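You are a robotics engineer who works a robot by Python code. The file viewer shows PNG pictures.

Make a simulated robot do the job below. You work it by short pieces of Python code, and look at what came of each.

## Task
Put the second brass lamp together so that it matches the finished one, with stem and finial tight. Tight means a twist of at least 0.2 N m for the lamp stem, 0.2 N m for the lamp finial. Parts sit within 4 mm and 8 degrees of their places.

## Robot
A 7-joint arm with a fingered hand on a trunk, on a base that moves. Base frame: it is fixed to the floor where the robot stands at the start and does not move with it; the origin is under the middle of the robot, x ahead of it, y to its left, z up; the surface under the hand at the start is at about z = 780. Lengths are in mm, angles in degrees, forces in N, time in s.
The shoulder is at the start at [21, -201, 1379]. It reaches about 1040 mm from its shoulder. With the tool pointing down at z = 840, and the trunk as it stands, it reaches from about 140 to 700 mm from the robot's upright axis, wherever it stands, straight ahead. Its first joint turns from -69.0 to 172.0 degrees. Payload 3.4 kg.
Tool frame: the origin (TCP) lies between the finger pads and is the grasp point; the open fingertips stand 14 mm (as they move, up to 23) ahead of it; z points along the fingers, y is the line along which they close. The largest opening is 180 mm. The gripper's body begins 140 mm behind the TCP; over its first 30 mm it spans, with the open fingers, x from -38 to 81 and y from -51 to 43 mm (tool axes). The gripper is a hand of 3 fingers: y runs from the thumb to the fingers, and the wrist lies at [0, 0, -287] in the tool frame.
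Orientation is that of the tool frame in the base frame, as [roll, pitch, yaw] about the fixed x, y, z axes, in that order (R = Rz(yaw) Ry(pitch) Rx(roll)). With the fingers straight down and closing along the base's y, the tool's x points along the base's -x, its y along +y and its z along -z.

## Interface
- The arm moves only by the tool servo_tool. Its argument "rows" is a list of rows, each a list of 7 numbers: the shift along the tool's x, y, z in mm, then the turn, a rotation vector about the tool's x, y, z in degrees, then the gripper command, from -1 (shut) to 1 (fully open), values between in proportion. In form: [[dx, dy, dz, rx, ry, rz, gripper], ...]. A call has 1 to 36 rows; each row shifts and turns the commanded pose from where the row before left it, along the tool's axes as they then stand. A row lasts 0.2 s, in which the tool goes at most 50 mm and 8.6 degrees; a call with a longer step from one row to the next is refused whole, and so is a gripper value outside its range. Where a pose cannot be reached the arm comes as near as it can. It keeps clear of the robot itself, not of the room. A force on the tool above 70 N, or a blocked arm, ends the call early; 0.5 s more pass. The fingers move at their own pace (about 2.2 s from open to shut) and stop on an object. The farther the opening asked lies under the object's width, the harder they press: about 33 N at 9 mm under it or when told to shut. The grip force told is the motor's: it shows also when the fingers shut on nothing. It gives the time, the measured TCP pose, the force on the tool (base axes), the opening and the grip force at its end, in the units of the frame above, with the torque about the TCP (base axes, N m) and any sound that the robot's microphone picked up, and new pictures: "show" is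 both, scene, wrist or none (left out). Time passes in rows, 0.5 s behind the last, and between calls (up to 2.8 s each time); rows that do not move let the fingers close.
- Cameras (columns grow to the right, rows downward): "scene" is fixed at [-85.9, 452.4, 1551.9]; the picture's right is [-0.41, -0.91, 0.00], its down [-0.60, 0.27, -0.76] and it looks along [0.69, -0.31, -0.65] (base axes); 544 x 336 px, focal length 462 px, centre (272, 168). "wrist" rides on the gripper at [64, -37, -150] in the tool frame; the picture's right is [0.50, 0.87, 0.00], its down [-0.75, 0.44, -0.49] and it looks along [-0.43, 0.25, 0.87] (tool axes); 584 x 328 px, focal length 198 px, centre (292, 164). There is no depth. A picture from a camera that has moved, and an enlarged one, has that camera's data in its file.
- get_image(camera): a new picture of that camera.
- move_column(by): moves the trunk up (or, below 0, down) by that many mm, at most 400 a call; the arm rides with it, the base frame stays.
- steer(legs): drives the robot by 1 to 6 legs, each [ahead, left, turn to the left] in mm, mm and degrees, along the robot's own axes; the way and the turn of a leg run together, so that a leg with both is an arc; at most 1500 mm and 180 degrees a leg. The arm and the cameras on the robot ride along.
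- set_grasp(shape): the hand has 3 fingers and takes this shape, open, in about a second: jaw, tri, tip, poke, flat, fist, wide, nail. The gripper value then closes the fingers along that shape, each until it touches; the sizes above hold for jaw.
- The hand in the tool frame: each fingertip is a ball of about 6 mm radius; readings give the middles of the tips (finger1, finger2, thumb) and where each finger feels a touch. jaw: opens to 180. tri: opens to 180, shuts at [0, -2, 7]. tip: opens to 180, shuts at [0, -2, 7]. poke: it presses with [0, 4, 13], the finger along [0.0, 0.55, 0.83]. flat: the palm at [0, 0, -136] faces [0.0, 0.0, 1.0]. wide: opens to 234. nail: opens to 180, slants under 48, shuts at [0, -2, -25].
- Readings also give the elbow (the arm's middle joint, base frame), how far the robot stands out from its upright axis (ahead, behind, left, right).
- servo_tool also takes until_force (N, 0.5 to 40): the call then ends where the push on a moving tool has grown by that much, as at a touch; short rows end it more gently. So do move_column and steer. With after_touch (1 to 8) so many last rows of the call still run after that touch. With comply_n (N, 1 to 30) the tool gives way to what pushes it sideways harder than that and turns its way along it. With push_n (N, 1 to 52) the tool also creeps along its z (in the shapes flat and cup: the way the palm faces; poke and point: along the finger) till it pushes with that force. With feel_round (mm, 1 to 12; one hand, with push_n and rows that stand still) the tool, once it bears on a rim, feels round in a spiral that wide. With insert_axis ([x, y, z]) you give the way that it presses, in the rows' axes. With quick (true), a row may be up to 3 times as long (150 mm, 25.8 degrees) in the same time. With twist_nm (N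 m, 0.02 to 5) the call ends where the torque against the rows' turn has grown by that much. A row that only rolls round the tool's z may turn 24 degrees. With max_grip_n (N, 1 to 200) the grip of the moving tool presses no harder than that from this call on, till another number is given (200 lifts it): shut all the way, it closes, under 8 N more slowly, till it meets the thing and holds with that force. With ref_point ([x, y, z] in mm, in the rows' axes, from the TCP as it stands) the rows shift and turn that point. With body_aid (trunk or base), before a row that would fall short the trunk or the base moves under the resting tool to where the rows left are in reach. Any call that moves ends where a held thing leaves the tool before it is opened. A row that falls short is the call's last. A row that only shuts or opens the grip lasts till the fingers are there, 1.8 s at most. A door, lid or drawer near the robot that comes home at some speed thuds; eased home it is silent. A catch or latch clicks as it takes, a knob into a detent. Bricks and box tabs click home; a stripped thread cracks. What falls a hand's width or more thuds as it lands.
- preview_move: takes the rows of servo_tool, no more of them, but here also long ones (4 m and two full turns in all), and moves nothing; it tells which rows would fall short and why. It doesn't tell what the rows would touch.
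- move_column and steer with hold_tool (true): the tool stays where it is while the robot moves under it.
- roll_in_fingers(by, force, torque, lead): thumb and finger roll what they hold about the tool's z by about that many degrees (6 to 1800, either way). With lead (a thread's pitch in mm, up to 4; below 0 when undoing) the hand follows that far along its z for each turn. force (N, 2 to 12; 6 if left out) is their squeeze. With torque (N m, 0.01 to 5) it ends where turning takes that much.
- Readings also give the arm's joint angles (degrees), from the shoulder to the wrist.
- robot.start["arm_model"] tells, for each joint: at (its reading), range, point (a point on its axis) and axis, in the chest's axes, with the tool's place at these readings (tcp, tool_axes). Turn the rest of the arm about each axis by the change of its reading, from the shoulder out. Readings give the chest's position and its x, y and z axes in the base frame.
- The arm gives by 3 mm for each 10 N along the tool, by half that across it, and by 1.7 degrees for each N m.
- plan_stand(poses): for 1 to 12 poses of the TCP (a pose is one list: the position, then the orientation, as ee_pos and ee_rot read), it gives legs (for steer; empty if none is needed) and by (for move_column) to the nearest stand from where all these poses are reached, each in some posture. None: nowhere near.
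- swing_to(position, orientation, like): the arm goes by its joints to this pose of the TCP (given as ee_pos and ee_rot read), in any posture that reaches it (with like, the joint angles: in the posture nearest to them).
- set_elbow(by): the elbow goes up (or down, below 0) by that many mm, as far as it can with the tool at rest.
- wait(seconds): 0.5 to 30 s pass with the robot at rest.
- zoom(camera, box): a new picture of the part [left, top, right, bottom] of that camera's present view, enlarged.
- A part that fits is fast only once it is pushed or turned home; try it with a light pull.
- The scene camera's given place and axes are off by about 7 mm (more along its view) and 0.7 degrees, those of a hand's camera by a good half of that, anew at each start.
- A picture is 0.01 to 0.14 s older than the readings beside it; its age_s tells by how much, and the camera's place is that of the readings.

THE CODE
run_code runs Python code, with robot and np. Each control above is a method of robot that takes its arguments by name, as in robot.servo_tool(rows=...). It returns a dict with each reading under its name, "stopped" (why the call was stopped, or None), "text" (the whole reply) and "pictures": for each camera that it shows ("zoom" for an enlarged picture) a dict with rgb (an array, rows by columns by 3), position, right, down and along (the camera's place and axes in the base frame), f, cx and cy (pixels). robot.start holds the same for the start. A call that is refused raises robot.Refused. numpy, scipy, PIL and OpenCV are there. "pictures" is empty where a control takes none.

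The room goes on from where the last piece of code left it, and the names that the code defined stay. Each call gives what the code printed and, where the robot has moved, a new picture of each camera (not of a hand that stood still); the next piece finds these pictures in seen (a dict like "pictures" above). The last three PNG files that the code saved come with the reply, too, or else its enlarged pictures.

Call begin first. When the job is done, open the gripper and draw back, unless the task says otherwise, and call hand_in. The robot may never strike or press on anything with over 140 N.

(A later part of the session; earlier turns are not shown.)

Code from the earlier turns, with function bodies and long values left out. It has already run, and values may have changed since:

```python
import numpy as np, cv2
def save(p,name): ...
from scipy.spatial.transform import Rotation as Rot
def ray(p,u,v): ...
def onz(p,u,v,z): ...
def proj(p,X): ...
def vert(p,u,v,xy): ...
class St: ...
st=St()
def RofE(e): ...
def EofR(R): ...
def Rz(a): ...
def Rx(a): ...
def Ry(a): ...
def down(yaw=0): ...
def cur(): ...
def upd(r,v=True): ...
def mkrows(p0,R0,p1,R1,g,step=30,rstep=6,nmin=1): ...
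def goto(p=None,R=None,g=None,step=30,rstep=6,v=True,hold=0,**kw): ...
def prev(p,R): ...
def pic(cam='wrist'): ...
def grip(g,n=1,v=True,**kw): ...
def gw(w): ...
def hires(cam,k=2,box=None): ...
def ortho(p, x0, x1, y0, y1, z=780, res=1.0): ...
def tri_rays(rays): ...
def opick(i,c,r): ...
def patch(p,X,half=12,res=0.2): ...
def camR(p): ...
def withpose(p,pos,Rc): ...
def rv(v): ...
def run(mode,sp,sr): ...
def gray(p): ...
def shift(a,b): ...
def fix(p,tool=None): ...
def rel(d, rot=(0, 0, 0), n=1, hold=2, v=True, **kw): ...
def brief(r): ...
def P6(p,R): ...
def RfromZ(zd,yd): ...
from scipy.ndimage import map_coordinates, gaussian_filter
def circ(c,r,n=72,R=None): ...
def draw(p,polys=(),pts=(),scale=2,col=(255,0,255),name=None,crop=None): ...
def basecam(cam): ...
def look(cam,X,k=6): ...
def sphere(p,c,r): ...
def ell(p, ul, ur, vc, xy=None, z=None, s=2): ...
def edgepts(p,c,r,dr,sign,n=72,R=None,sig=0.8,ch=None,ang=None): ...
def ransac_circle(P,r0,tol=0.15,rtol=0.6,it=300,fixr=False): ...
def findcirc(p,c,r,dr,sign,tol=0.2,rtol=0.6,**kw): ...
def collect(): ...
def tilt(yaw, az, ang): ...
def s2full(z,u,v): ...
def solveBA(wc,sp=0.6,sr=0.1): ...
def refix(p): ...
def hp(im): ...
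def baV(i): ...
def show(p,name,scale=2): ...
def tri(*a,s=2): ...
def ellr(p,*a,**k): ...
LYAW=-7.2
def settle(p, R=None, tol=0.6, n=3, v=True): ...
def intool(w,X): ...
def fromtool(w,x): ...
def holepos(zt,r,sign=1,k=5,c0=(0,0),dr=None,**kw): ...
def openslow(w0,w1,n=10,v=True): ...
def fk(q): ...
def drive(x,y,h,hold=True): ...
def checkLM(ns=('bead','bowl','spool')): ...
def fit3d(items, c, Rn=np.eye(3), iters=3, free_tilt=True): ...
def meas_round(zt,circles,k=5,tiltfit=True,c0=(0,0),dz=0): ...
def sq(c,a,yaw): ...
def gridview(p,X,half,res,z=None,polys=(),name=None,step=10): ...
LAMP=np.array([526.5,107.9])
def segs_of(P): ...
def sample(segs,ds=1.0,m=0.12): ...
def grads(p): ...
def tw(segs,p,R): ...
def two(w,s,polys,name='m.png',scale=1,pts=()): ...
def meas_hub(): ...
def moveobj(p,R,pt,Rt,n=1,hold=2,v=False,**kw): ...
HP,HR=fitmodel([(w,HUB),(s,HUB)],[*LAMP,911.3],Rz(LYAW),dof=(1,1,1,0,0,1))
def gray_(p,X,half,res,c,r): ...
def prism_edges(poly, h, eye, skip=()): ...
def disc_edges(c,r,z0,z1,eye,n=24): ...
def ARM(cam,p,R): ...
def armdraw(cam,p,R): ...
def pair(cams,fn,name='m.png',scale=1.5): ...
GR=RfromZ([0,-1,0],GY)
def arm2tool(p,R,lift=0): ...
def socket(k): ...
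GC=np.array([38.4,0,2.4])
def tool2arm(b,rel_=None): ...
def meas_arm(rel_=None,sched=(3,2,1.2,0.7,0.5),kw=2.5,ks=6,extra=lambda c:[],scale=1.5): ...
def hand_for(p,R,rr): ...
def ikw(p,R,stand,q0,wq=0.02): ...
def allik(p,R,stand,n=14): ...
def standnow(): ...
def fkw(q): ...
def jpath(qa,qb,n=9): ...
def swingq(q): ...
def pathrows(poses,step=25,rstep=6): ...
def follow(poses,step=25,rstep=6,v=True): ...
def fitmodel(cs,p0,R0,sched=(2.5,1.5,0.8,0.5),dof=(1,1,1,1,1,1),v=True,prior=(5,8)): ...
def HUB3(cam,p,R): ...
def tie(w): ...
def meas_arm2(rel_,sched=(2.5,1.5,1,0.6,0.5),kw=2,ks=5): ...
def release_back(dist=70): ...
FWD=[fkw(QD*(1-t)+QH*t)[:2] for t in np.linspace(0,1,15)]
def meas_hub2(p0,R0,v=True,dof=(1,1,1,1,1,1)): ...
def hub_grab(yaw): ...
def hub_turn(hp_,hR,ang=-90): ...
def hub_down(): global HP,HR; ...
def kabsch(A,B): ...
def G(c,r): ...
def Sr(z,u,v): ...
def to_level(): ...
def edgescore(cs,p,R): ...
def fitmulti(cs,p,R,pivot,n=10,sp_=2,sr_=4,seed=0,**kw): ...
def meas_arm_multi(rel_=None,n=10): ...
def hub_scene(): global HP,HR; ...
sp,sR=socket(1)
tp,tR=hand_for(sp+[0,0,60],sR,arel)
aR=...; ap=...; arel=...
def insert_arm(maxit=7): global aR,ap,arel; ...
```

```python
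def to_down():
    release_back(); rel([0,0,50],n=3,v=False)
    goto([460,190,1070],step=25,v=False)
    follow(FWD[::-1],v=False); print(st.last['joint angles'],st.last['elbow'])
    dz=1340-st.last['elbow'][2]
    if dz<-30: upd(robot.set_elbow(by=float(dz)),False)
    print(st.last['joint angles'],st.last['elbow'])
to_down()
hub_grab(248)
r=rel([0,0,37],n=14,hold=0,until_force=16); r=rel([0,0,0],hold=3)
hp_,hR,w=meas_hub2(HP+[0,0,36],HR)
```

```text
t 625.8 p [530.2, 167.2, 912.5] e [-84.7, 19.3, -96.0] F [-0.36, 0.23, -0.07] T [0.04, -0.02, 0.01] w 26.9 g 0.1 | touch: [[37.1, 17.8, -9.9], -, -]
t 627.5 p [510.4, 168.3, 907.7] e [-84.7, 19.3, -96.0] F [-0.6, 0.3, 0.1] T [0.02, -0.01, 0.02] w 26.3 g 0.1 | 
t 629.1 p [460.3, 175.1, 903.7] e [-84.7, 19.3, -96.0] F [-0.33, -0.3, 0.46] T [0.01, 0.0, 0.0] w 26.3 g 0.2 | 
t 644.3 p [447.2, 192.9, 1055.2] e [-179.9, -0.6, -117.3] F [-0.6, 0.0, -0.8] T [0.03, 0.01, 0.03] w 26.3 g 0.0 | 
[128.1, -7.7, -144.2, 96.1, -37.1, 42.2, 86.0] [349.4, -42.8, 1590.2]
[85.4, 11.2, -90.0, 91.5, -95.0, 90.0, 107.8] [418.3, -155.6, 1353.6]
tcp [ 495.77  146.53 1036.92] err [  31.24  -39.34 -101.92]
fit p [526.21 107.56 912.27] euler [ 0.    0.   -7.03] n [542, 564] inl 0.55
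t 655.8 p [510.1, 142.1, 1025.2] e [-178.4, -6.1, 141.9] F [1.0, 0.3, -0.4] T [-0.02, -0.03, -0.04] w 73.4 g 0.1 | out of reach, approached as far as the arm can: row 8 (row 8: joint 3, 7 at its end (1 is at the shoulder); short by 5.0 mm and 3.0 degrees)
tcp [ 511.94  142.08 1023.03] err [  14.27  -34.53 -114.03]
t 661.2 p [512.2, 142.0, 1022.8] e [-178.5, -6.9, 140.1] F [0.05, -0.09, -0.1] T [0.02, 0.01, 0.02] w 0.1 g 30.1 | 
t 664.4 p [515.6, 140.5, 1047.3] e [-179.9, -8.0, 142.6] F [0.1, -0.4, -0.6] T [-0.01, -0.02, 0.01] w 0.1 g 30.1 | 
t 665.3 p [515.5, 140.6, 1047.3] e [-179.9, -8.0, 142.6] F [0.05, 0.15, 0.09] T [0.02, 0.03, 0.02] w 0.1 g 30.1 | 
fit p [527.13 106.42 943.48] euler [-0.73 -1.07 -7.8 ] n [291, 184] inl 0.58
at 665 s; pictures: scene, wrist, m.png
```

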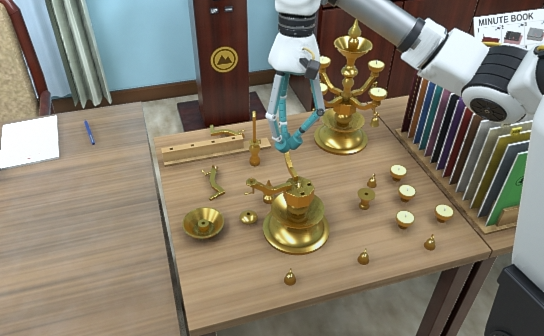

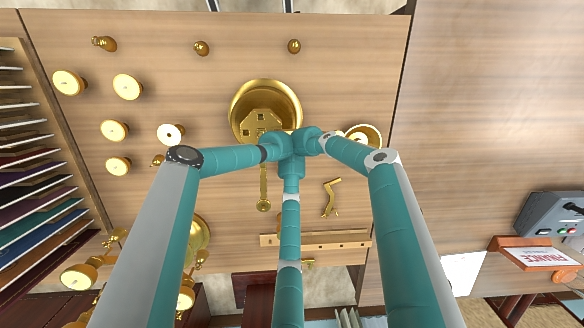

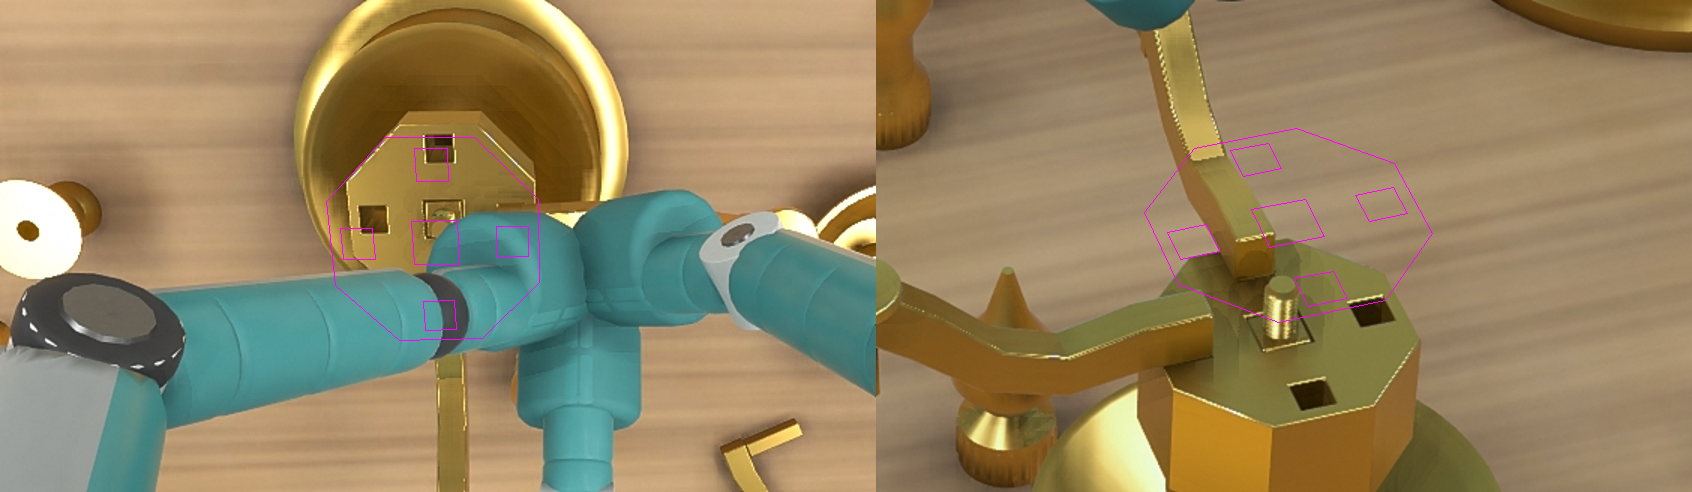

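```python
print(st.last['text'])
class Fail(Exception): pass
_goto=goto
def goto(p=None,R=None,g=None,**kw):
    r=_goto(p,R,g,**kw)
    if 'out of reach' in r['text'] or (r['stopped'] and 'until_force' not in kw): brief(r); raise Fail('move fell short')
    return r
def yawnow():
    R=cur()[1]; return (np.degrees(np.arctan2(-R[1,0],-R[0,0])))%360
def goyaw(p,yaw,g=None,step=30,v=False,hold=0):
    # turn the way that keeps joint 7 in range (j7 falls as yaw grows)
    y0=yawnow(); j7=st.last['joint angles'][6]; d=(yaw-y0+180)%360-180
    d=min([d,d-360,d+360],key=lambda x:abs(j7-x)); p0=cur()[0]; p=np.array(p,float); n=int(abs(d)//100)+1
    for i in range(1,n+1): r=goto(p0+(p-p0)*i/n,down(y0+d*i/n),g,step=step,v=v and i==n,hold=hold*(i==n))
    return r
R=cur()[1]
print(robot.preview_move(rows=pathrows([([500,160,1060],down(20)),([500,160,1060],down(90))],100,20))['text'])
```

```text
time_s: 665.3
ee_pos: [515.5, 140.6, 1047.3]
ee_rot: [-179.9, -8.0, 142.6]
contact_force: [-0.8, 0.3, 0.3]
mean force: [0.05, 0.15, 0.09]
ft_torque: [0.02, 0.03, 0.02]
width: 0.1
grasp_force: 30.1
shape: jaw
fingertips: [[3.9, 4.4, 6.5], [-2.1, 4.1, 8.7], [-0.7, -1.5, 5.3]]
joint angles: [47.6, 6.4, -39.7, 82.3, -135.5, 116.5, 174.0]
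elbow: [333.5, -139.3, 1198.8]
joints allow a turn about the tool's z of: [0.0, -360.0]
trunk travel left (down, up): [-485.0, 57.0]
robot x, y, heading: [11.5, 84.1, 0.0]
stands out: [636.0, 287.0, 271.0, 305.0]
chest position: [18.6, 82.1, 1438.0]
chest axes: [[1.0, 0.0021, -0.002], [-0.0021, 1.0, 0.0022], [0.002, -0.0022, 1.0]]
every row is in reach
fingertips at the last pose, as now bent (base frame): [[494.0, 157.0, 1064.0], [494.0, 163.0, 1063.0], [499.0, 161.0, 1066.0]]
at 665 s; pictures: scene, wrist
```

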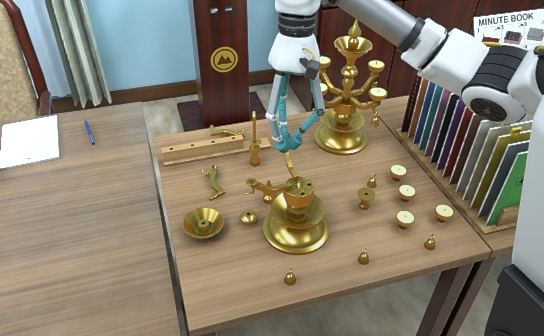

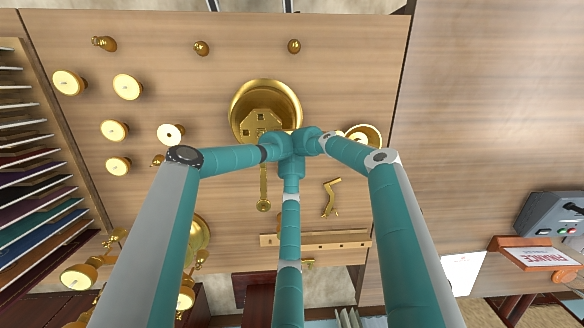

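```python
r=_goto([500,160,1090],down(30),g=gw(74)); print(r['joint angles'],r['elbow'])
r=goto([500,160,1080],down(90)); print(r['joint angles'],r['elbow'],r['chest position'])
r=upd(robot.move_column(by=float(1380-r['chest position'][2]),hold_tool=True)); 
if r['elbow'][2]<1300: r=upd(robot.set_elbow(by=float(1340-r['elbow'][2])))
print(r['joint angles'],r['elbow'],r['chest position'])
r=goyaw([*HP[:2],1020],248,v=True); print(r['joint angles'],r['elbow'])
```

```text
t 669.2 p [498.6, 161.5, 1101.9] e [-178.7, -1.2, -152.4] F [-0.5, 0.7, 0.4] T [0.01, -0.03, 0.02] w 73.1 g 0.1 | 
[118.5, 6.2, -127.8, 87.3, -56.4, 63.4, 125.3] [385.3, -132.5, 1545.6]
t 672.6 p [500.5, 160.2, 1080.3] e [-179.9, -0.2, -90.1] F [0.3, 0.0, -0.5] T [0.01, -0.02, -0.02] w 73.1 g 0.1 | 
[110.8, 10.1, -120.2, 87.5, -66.9, 66.6, 67.2] [397.9, -154.3, 1500.2] [19.3, 84.6, 1379.5]
t 673.1 p [500.4, 160.7, 1080.7] e [-179.9, -0.1, -90.1] F [0.4, -1.1, 0.1] T [0.01, -0.04, 0.0] w 73.1 g 0.1 | 
[111.4, 9.7, -120.9, 87.5, -66.2, 66.0, 67.0] [399.8, -151.8, 1504.3] [19.4, 84.7, 1379.6]
t 679.7 p [527.7, 107.0, 1019.8] e [-179.9, 0.5, 68.2] F [0.5, -0.8, -0.8] T [0.02, -0.01, 0.02] w 73.1 g 0.2 | 
[97.8, 18.5, -111.8, 85.4, -80.9, 72.0, -94.0] [409.3, -208.3, 1420.5]
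at 680 s; pictures: scene, wrist
```

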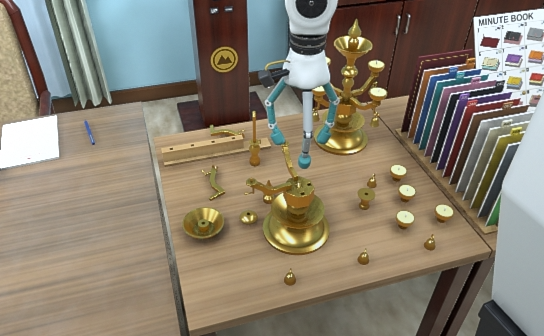

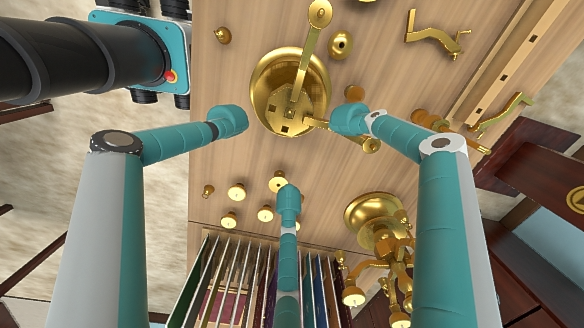

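```python
def hub_grab(yaw):
    goyaw([*HP[:2],1020],yaw,g=gw(74))
    goto([*HP[:2],935],down(yaw),step=10,hold=2,v=False); settle([*HP[:2],935],down(yaw))
    p,R,w=meas_hub2(HP,HR,dof=(1,1,1,0,0,1))
    r=goto([*HP[:2],909],down(yaw),step=4,until_force=3)
    if r['stopped']: raise Fail('touch')
    settle([*HP[:2],909],down(yaw))
    r=grip(-1,5,max_grip_n=33)
    if r['width']<50: raise Fail('no hub')
hub_grab(248)
r=rel([0,0,37],n=14,hold=0,until_force=16); r=rel([0,0,0],hold=3)
hp_,hR,w=meas_hub2(HP+[0,0,36],HR)
```

```text
tcp [527.77 107.57 935.23] err [-0.76 -0.39 -0.23]
fit p [526.59 107.06 911.61] euler [ 0.    0.   -7.35] n [455, 467] inl 0.7
t 686.8 p [527.6, 106.9, 909.6] e [179.8, 0.3, 68.1] F [-0.5, 0.0, 0.4] T [-0.01, -0.03, 0.0] w 73.1 g 0.1 | 
tcp [527.01 107.29 909.2 ] err [-0.  -0.1 -0.2]
t 689.4 p [525.5, 106.8, 907.8] e [-180.0, 0.0, 68.2] F [-1.51, 0.11, -0.01] T [-0.07, -0.04, -0.02] w 56.7 g 33.0 | touch: [[27.5, 16.4, 6.6], [-26.7, 16.4, 5.8], [1.7, -29.1, 5.5]]
t 692.7 p [527.3, 106.6, 945.8] e [-179.7, 0.2, 68.1] F [-0.2, 0.2, -9.0] T [-0.08, 0.13, -0.03] w 56.4 g 33.1 | touch: [[27.9, 16.2, 7.0], [-24.3, 17.5, 6.4], [0.4, -29.0, 6.0]]
t 693.6 p [527.5, 106.6, 946.0] e [-179.7, 0.2, 68.1] F [-0.25, 0.1, -9.24] T [-0.09, 0.12, 0.04] w 56.4 g 33.6 | touch: [[29.2, 15.7, 7.0], [-24.4, 16.7, 5.9], [0.6, -29.0, 5.5]]
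fit p [529.87 109.07 947.71] euler [-0.77  3.34 -5.75] n [415, 388] inl 0.74
at 694 s; pictures: scene, wrist, m.png
```

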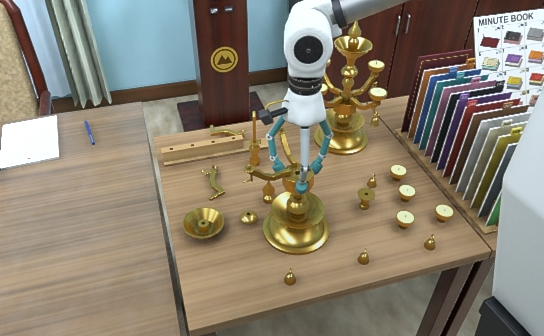

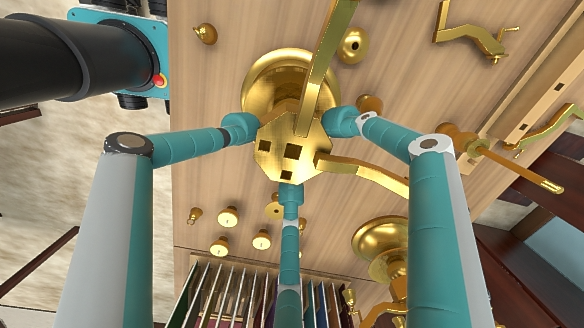

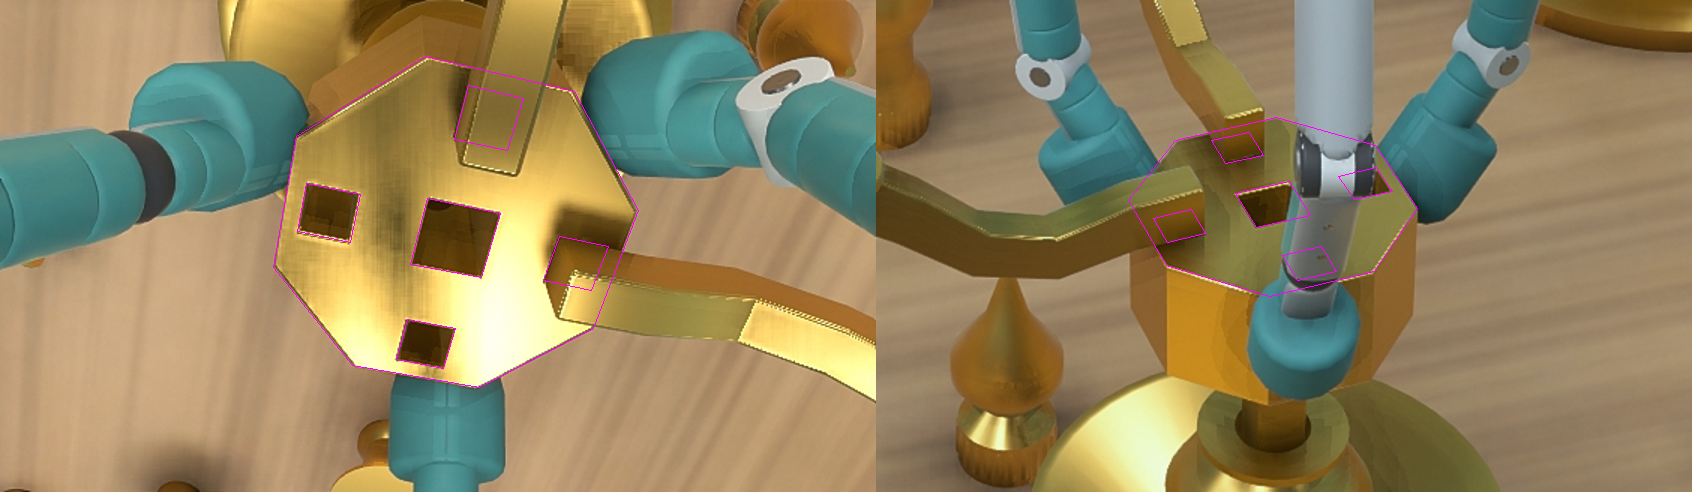

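```python
hp_,hR=hub_turn(hp_,hR)
```

```text
t 699.9 p [525.1, 111.2, 946.6] e [177.7, -1.4, -23.5] F [-0.1, 0.1, -9.0] T [0.14, 0.06, 0.01] w 55.9 g 33.4 | touch: [[28.0, 16.9, 7.4], [-25.4, 16.6, 6.9], [1.0, -29.0, 5.4]]
fit p [524.72 108.1  947.86] euler [-0.17  0.64 -8.93] n [381, 429] inl 0.67
[ 2.15 -0.17] [ 0.07 -0.66  1.73]
fit p [526.25 108.23 948.51] euler [-0.51  0.02 -5.98] n [392, 423] inl 0.65
[ 0.29 -0.05] [ 0.51 -0.08 -1.22]
fit p [525.57 107.6  949.15] euler [-0.32  0.31 -8.02] n [389, 433] inl 0.73
[1.13 0.46] [ 0.28 -0.35  0.82]
fit p [527.21 107.33 948.18] euler [-0.11 -0.14 -7.13] n [399, 441] inl 0.75
[-0.78  0.64] [ 0.13  0.12 -0.07]
fit p [526.2  108.1  948.52] euler [-0.1   0.42 -7.42] n [388, 439] inl 0.69
t 708.1 p [526.0, 110.2, 933.8] e [178.2, -1.9, -22.5] F [0.5, 0.5, -9.9] T [0.12, 0.08, -0.01] w 55.7 g 32.9 | touch: [[29.2, 16.8, 7.3], [-24.3, 17.3, 6.5], [1.8, -28.8, 6.3]]
t 709.6 p [526.0, 110.2, 933.8] e [178.2, -1.9, -22.5] F [0.57, -0.09, -9.61] T [0.12, 0.08, 0.01] w 56.0 g 33.2 | touch: [[27.5, 17.2, 6.5], [-24.9, 17.2, 6.9], [1.3, -28.8, 5.8]]
at 710 s; pictures: scene, wrist, m.png
```

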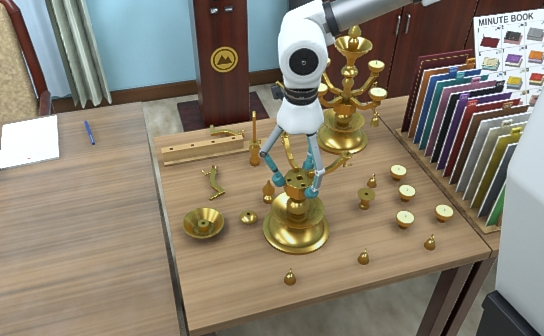

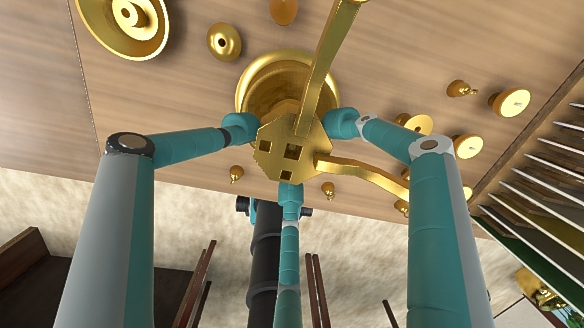

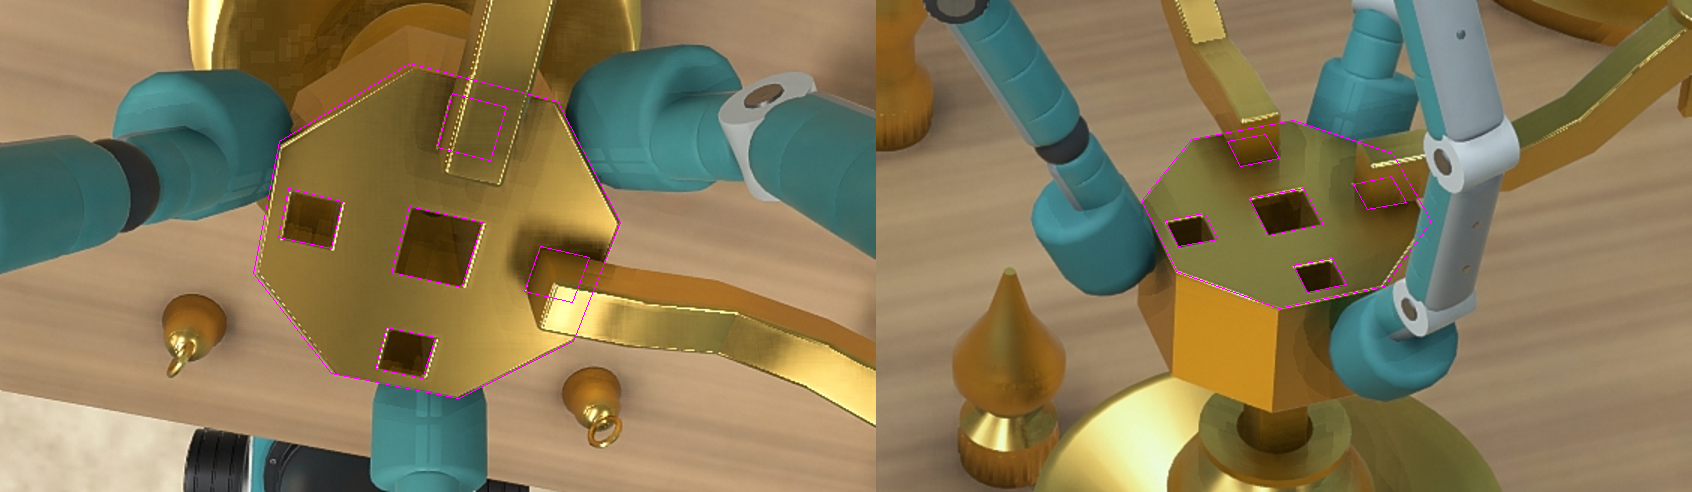

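```python
if not hub_down(): raise Fail('hub')
goyaw([540,200,1030],120,g=gw(90))
drive(40,90,35)
r=upd(robot.move_column(by=-100,hold_tool=True)); print(r['elbow'],r['joint angles'],r['chest position'])
goyaw([700,260,1000],80); goto([735,250,890],down(80),hold=2)
C2=look('wrist',[740,235,790],2.2); sC=look('scene',[740,235,790],6)
RC0=Rz(14.9)@Ry(-3.44)@Rx(87.24); pC0=np.array([701.5,228.7,785.4])
pC,RC=fitmulti([(C2,ARM),(sC,ARM)],pC0,RC0,GC,n=10,sp_=2,sr_=3,sched=(3,2,1.2,0.7,0.5),prior=(3,3)); pair([C2,sC],lambda c:armdraw(c,pC,RC),name='z1.png')
```

```text
t 714.5 p [525.2, 111.2, 909.2] e [178.3, -1.9, -22.5] F [0.7, -2.0, -5.0] T [0.1, 0.06, -0.01] w 55.2 g 33.1 | touch: [[28.6, 18.5, 6.8], [-24.1, 18.7, 6.2], [1.3, -27.1, 5.5]]
t 715.9 p [525.2, 111.3, 909.1] e [178.2, -2.0, -22.5] F [0.62, -1.52, -5.12] T [0.13, 0.07, 0.0] w 55.2 g 32.7 | touch: [[29.0, 18.1, 6.9], [-23.9, 18.8, 6.9], [1.5, -27.8, 6.2]]
t 719.0 p [523.8, 112.4, 908.9] e [178.3, -1.9, -22.5] F [0.4, -0.14, -1.91] T [0.03, -0.01, 0.02] w 74.3 g 0.0 | 
t 720.7 p [525.1, 111.1, 990.2] e [178.3, -1.9, -22.5] F [-0.08, 0.07, 0.28] T [0.01, 0.02, 0.03] w 74.3 g 0.1 | 
fit p [526.42 107.6  912.26] euler [ 0.    0.   -6.36] n [445, 598] inl 0.68
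t 728.8 p [540.9, 202.7, 1028.7] e [-179.7, -0.2, -59.8] F [0.9, 0.3, -0.5] T [0.02, -0.02, 0.03] w 88.8 g 0.0 | 
[42.0, 94.0, 35.4] [100.6, 50.1, -115.5, 104.4, -88.1, 71.8, 57.5] [552.4, -135.9, 1428.5] [577.0, 281.0, 268.0, 567.0]
t 730.8 p [541.1, 202.7, 1029.2] e [-179.7, -0.1, -59.8] F [-1.1, 0.2, -0.1] T [0.0, 0.0, 0.0] w 88.8 g 0.0 | 
[547.2, -146.3, 1369.9] [109.6, 52.1, -111.0, 106.4, -81.2, 81.3, 56.5] [53.2, 92.6, 1295.9]
t 734.4 p [734.2, 251.8, 889.7] e [179.9, -0.1, -100.2] F [0.32, -0.33, -0.18] T [-0.03, 0.01, -0.04] w 88.8 g 0.0 | 
scores [0.839, 0.838, 0.832, 0.832, 0.831] p [699.51 227.75 786.26] [86.81 -2.94 15.53]
at 734 s; pictures: scene, wrist, m.png, z1.png
```

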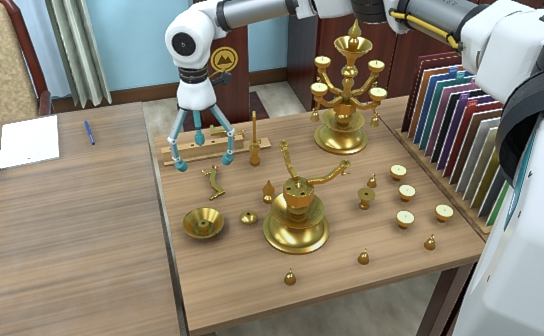

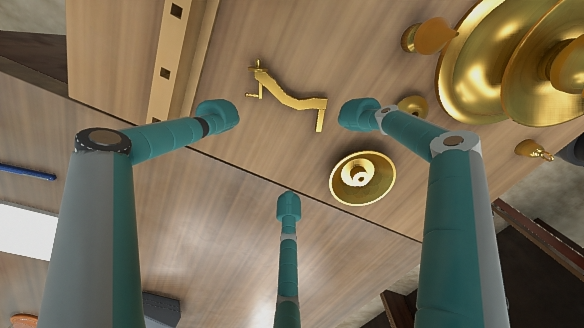

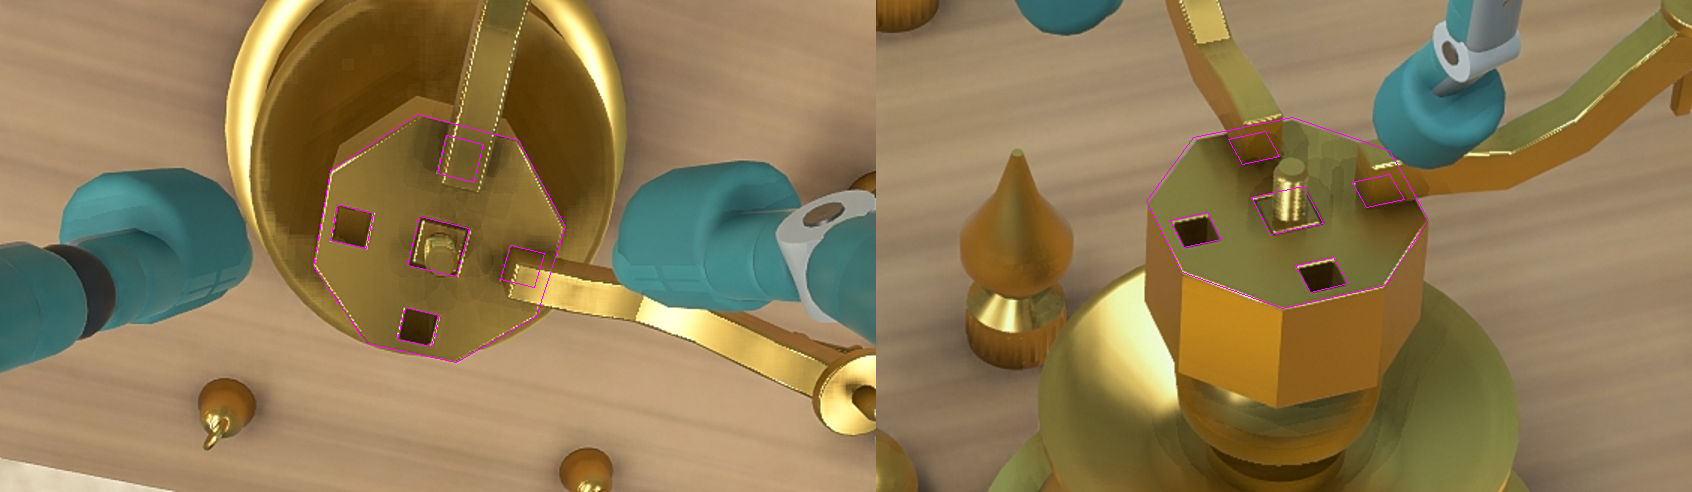

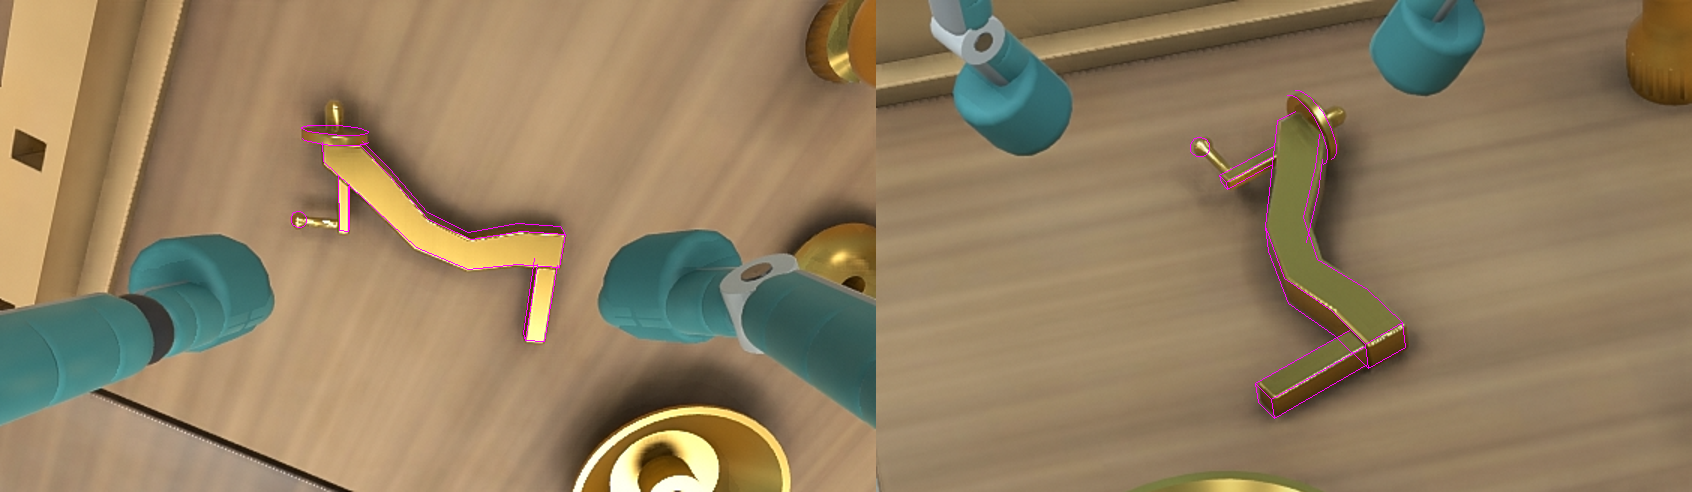

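```python
def pick_flat(p,R):
    R=Rz(EofR(R)[2])@Ry(-3.3)@Rx(87.1); p=np.array([p[0],p[1],785.5])
    tp,tR=arm2tool(p,R,lift=1.3)
    yaw=(EofR(R)[2]-20)%360
    goyaw([tp[0],tp[1],cur()[0][2]],yaw,g=gw(32)); print(st.last['joint angles'],st.last['elbow'])
    goto(tp-tR[:,2]*25,tR,step=15,hold=2,v=False); settle(tp-tR[:,2]*25,tR); print(st.last['joint angles'],st.last['elbow'])
    w=look('wrist',tp,2.5); p,R=fitmodel([(w,ARM)],p,R,dof=(1,1,0,0,0,1)); pair([w],lambda c:armdraw(c,p,R),name='z2.png')
    tp,tR=arm2tool(p+R@[0.8,0,0.3],R,lift=1.3)
    r=goto(tp-tR[:,2]*5,tR,step=4,until_force=2.5)
    if r['stopped']: raise Fail('touch')
    settle(tp-tR[:,2]*4,tR)
    rel(tR[:,2]*3,n=3,v=False); grip(gw(23),2,v=False)
    r=rel([0,0,-5],n=7,hold=0,until_force=3.5); r=rel([0,0,0],hold=3); print(basecam('wrist')['tcp'],tp)
    r=grip(-1,5,max_grip_n=22); print(r['fingertips'])
    r=rel([0,0,20],n=6,hold=4); print(r['fingertips'])
    if r['width']<10: raise Fail('lost')
    goto(cur()[0]+[0,0,130],step=15,hold=2)
pick_flat(pC,RC)
```

```text
[92.9, 39.5, -115.6, 61.6, -76.4, 69.7, 148.8] [562.0, -59.3, 1298.4]
tcp [734.56 237.31 820.57] err [ 0.23 -0.49  0.46]
[87.8, 35.9, -117.5, 59.5, -81.2, 63.5, 152.6] [564.3, -35.9, 1265.7]
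fit p [700.35 227.81 785.5 ] euler [87.1  -3.3  15.18] n [485] inl 0.62
t 743.7 p [738.7, 235.8, 803.1] e [-178.6, 4.1, 175.2] F [0.8, -0.1, 0.8] T [0.02, 0.02, 0.03] w 32.0 g 0.0 | 
tcp [738.14 235.23 802.09] err [-0.17  0.63 -1.93]
t 750.3 p [738.1, 233.9, 798.2] e [-178.5, 4.2, 175.2] F [0.5, -0.4, 0.0] T [0.03, -0.01, 0.03] w 22.7 g 0.0 | stopped in row 4: the held thing left the tool; the commanded pose is now the measured one
t 751.2 p [738.2, 234.2, 796.6] e [-178.3, 4.1, 175.2] F [0.06, 0.16, 0.02] T [0.02, 0.01, -0.01] w 22.4 g 0.0 | 
[737.7  233.85 796.04] [738.25 235.73 796.17]
t 752.6 p [738.2, 234.2, 796.1] e [-178.5, 4.2, 175.2] F [-0.1, 0.19, 0.31] T [0.02, 0.02, 0.0] w 12.7 g 21.6 | touch: [[2.9, 3.4, 5.5], [-1.8, 3.1, 4.9], [-0.1, -9.7, 5.8]]
[[3.5, 5.1, 5.8], [-4.3, 5.3, 4.6], [0.1, -13.5, 5.5]]
t 754.8 p [737.7, 233.9, 817.5] e [-178.5, 4.2, 175.2] F [0.17, 0.03, -1.3] T [0.01, 0.01, 0.02] w 13.7 g 21.7 | touch: [[2.5, 0.8, 6.3], [-3.0, 1.4, 7.1], [0.2, -11.9, 5.3]]
[[4.0, 2.6, 5.6], [-3.6, 2.8, 4.7], [-0.9, -15.3, 5.9]]
t 757.6 p [739.1, 234.6, 946.5] e [-178.5, 4.2, 175.2] F [-0.25, -0.11, -1.02] T [0.02, 0.06, -0.01] w 13.7 g 21.6 | touch: [[4.2, 0.1, 6.6], [-4.0, -0.1, 7.1], [0.4, -12.0, 5.6]]
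at 758 s; pictures: scene, wrist, z2.png
```

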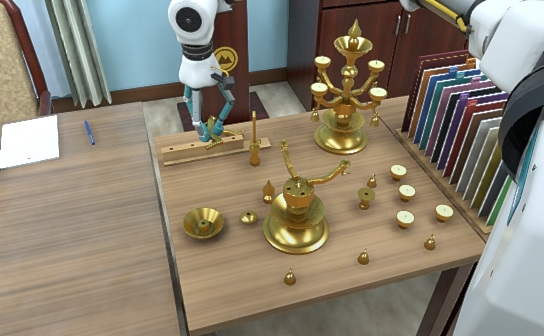

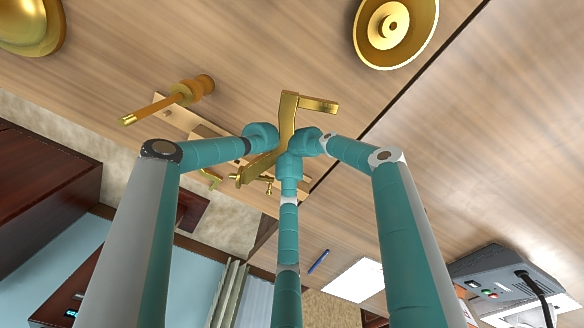

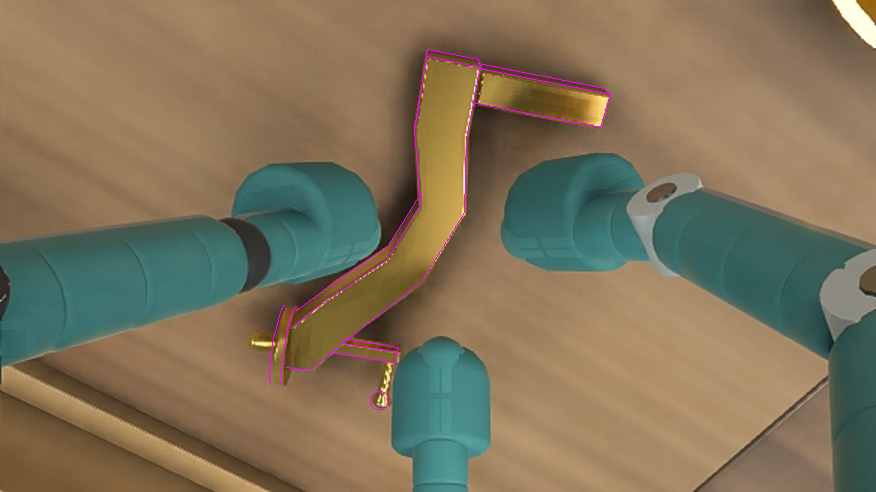

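```python
goto([720,260,1020],step=15,v=False)
to_level()
arel=meas_arm_multi(n=12)
hub_scene()
```

```text
t 772.4 p [498.1, 203.5, 1041.3] e [-179.6, 0.1, -116.8] F [0.7, 0.0, -1.1] T [-0.01, 0.02, 0.01] w 13.3 g 21.4 | touch: [[2.5, 0.6, 7.5], [-4.1, 0.8, 6.4], [0.6, -12.2, 6.1]]
[15.8, 89.1, -0.1] [96.6, 7.8, -107.1, 82.4, -81.7, 74.9, 99.2] [422.9, -133.9, 1419.1] [591.0, 285.0, 261.0, 299.0]
[75.0, 11.1, -77.5, 92.5, -104.7, 100.3, 105.7] [407.3, -156.8, 1291.6]
every row is in reach
scores [0.711, 0.711, 0.711, 0.706, 0.618] p [ 443.02  152.06 1049.97] [90.34  3.3  82.04]
  in hand: GC at [-0.07 -2.55  7.75] rot vs plan [0.59 2.82 0.46]
fit p [527.2  107.06 911.3 ] euler [ 0.    0.   -6.52] n [597] inl 0.7
at 775 s; pictures: scene, wrist, z1.png
```

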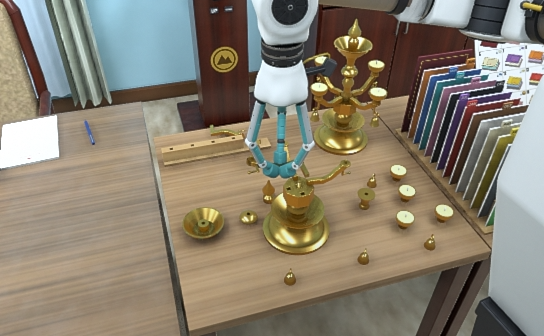

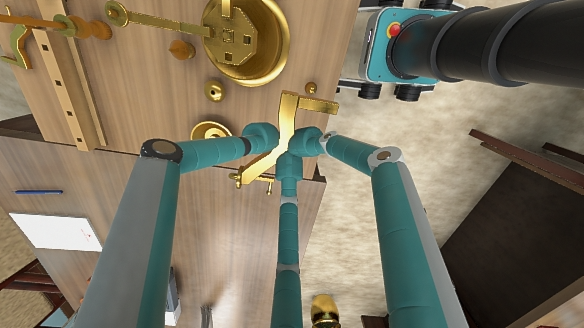

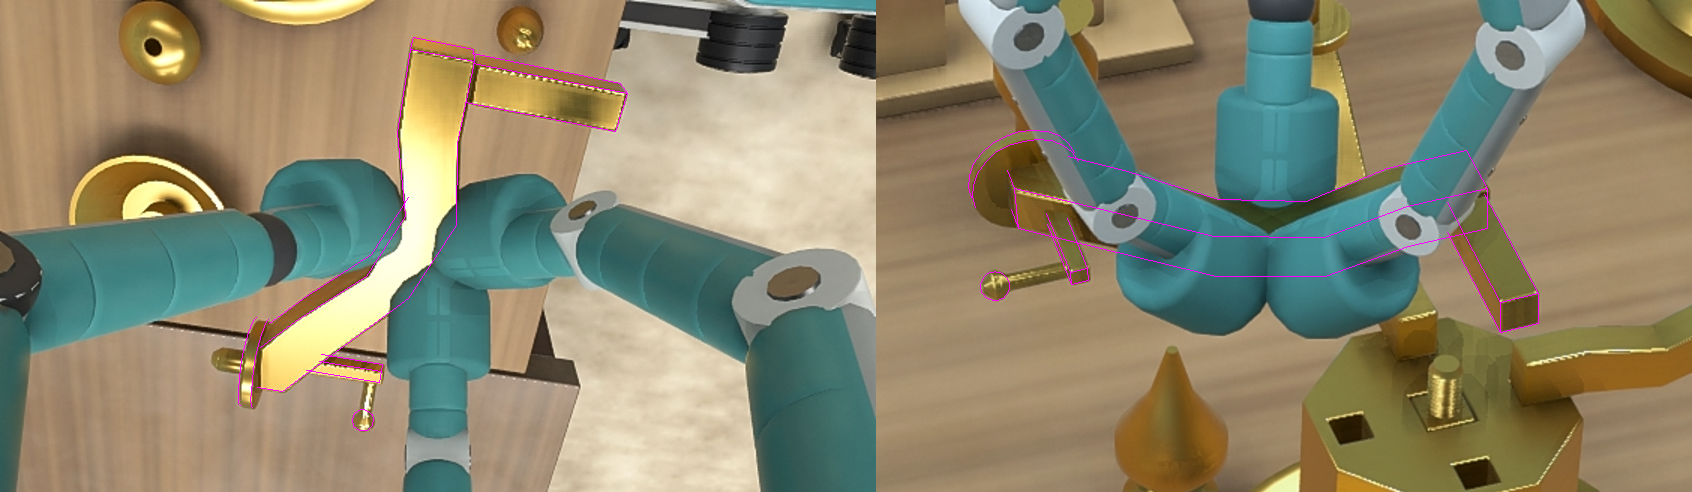

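```python
def align_arm(h0=60):
    global sp,sR,arel,ap,aR
    sp,sR=socket(1); tp,tR=hand_for(sp+[0,0,h0],sR,arel)
    goto(tp,tR,step=15,hold=2)
    arel=meas_arm_multi(arel,n=6)
    ap,aR,arel,w,s=meas_arm2(arel,sched=(1.5,1,.6,.5))
    moveobj(ap,aR,sp+[0,0,37],sR,n=5)
    for k in range(4):
        ap,aR,arel,w,s=meas_arm2(arel,sched=(1.5,1,.6,.5)); e=(ap+aR@[0,0,-30.2]-sp); e[2]=0
        if np.linalg.norm(e)<0.55: break
        rel(-e*0.7,v=False)
if not follow(FWD[1:]): raise Fail('path')
align_arm()
print(insert_arm())
```

```text
[374.8, 414.4, 1055.1] [53.2, 8.5, -70.7, 93.7, -104.3, 58.6, 59.6] [354.5, -137.7, 1165.0]  
[416.8, 486.0, 1166.7] [30.4, 5.4, -65.5, 93.6, -99.0, 11.5, 6.2] [240.7, -118.8, 1055.5]  
[516.2, 332.9, 1150.6] [10.7, 3.3, -63.1, 94.3, -96.1, -38.1, -41.6] [122.3, -105.7, 1005.3]  
[499.1, 186.4, 1066.7] [-4.9, -0.8, -56.2, 93.6, -99.1, -61.7, -69.1] [21.8, -80.9, 1000.4]  
t 788.3 p [499.1, 186.4, 1066.7] e [-85.2, 20.0, -94.2] F [0.0, -0.2, -1.6] T [0.01, 0.01, -0.02] w 13.9 g 22.1 | touch: [[2.9, 1.5, 6.1], [-4.6, 1.3, 6.5], [0.3, -12.0, 7.0]]
t 790.3 p [527.7, 170.1, 970.1] e [-89.8, 19.3, -93.5] F [0.18, -0.07, -1.4] T [-0.01, 0.01, 0.01] w 13.9 g 22.0 | touch: [[3.2, 1.2, 6.3], [-4.2, 1.8, 5.5], [0.4, -11.9, 6.1]]
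scores [0.718, 0.718, 0.715, 0.715, 0.424] p [530.2  130.44 970.9 ] [-0.94  0.14 82.94]
  in hand: GC at [ 0.01 -2.92  8.41] rot vs plan [1.88 3.03 0.52]
  wrist tie [ 0.09 -0.44 -0.16]
fit p [530.58 130.12 970.64] euler [-1.17  0.14 82.8 ] n [375, 330] inl 0.73
  in hand: GC at [-0.08 -2.78  8.77] rot vs plan [2.14 3.1  0.52]  tip-socket [ 0.81 -1.35 29.15] rot [-1.16  0.15 -0.68]
  wrist tie [ 0.19 -1.47  0.4 ]
fit p [528.89 129.53 948.22] euler [ 0.13 -0.22 83.35] n [388, 328] inl 0.74
  in hand: GC at [-0.27 -2.39  8.82] rot vs plan [1.99 3.09 0.45]  tip-socket [0.23 0.94 6.72] rot [ 0.13 -0.22 -0.13]
  wrist tie [-0.17 -1.38  0.63]
fit p [530.23 129.68 947.77] euler [ 0.31 -0.33 83.46] n [366, 332] inl 0.71
  in hand: GC at [-0.66 -2.7   8.75] rot vs plan [1.85 2.95 0.47]  tip-socket [ 0.6  -0.28  6.27] rot [ 0.31 -0.33 -0.01]
  wrist tie [ 0.02 -1.45  0.56]
fit p [530.45 129.6  947.79] euler [ 0.31 -0.25 83.4 ] n [390, 338] inl 0.73
  in hand: GC at [-0.69 -2.68  8.77] rot vs plan [1.87 3.02 0.39]  tip-socket [ 0.5  -0.51  6.29] rot [ 0.31 -0.25 -0.08]
  wrist tie [ 0.02 -0.34  0.14]
fit p [529.56 129.14 948.18] euler [ 0.4  -0.22 83.41] n [390, 328] inl 0.72
  in hand: GC at [-0.19 -2.21  8.81] rot vs plan [1.78 3.04 0.36]  tip-socket [-0.07  0.37  6.69] rot [ 0.4  -0.22 -0.07]
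t 797.2 p [525.5, 169.0, 938.0] e [-91.0, 19.8, -93.4] F [0.54, 2.52, 1.75] T [-0.07, 0.01, 0.04] w 13.9 g 21.8 | touch: [[3.2, 0.7, 6.4], [-3.3, 0.9, 6.2], [0.0, -12.4, 6.1]]
  wrist tie [0.36 0.03 0.85]
fit p [529.22 129.74 939.27] euler [ 0.75  1.35 83.87] n [379, 327] inl 0.68
  in hand: GC at [-0.34 -2.52  8.3 ] rot vs plan [ 1.2   2.85 -1.11]  tip-socket [-0.35  0.96 -2.22] rot [0.75 1.36 0.39]
  remaining 27.972990738452722 stopped False
t 800.5 p [524.7, 168.7, 927.5] e [-91.1, 19.9, -93.4] F [0.08, 1.22, -0.8] T [0.0, -0.01, 0.05] w 13.1 g 22.2 | touch: [-, -, [0.2, -10.4, 6.4]]
  wrist tie [ 0.3  -0.22  0.51]
fit p [528.9  128.93 925.65] euler [ 1.22 -0.2  83.74] n [337, 310] inl 0.63
  in hand: GC at [-0.38 -0.99  7.92] rot vs plan [0.93 3.1  0.36]  tip-socket [ -0.37   1.44 -15.85] rot [ 1.22 -0.2   0.26]
  remaining 14.346443221322716 stopped False
t 803.7 p [524.9, 167.4, 917.0] e [-91.1, 19.9, -93.4] F [0.11, 1.8, -0.55] T [0.0, 0.03, 0.05] w 13.0 g 21.9 | touch: [-, -, [-0.2, -10.1, 6.4]]
  wrist tie [ 0.07 -0.37 -0.09]
fit p [529.17 129.4  914.6 ] euler [ 1.08 -0.51 84.36] n [340, 314] inl 0.62
  in hand: GC at [-0.71 -0.94  8.54] rot vs plan [0.86 2.46 0.65]  tip-socket [  0.28   1.15 -26.89] rot [ 1.08 -0.5   0.89]
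  remaining 3.299978120381752 stopped False
t 805.8 p [525.1, 168.2, 911.9] e [-90.9, 19.8, -93.4] F [0.24, 2.25, 3.16] T [-0.04, 0.0, 0.03] w 13.1 g 21.8 | touch: [-, -, [-0.2, -9.6, 5.4]]
  wrist tie [ 0.26 -0.26  0.71]
fit p [529.11 129.71 911.78] euler [ 0.22  0.11 84.49] n [312, 308] inl 0.56
  in hand: GC at [-1.09 -1.13  8.48] rot vs plan [1.41 2.06 0.11]  tip-socket [  0.26   0.79 -29.72] rot [0.22 0.11 1.01]
  remaining 0.48245367552078733 stopped False
True
at 806 s; pictures: scene, wrist, z1.png, m.png
```

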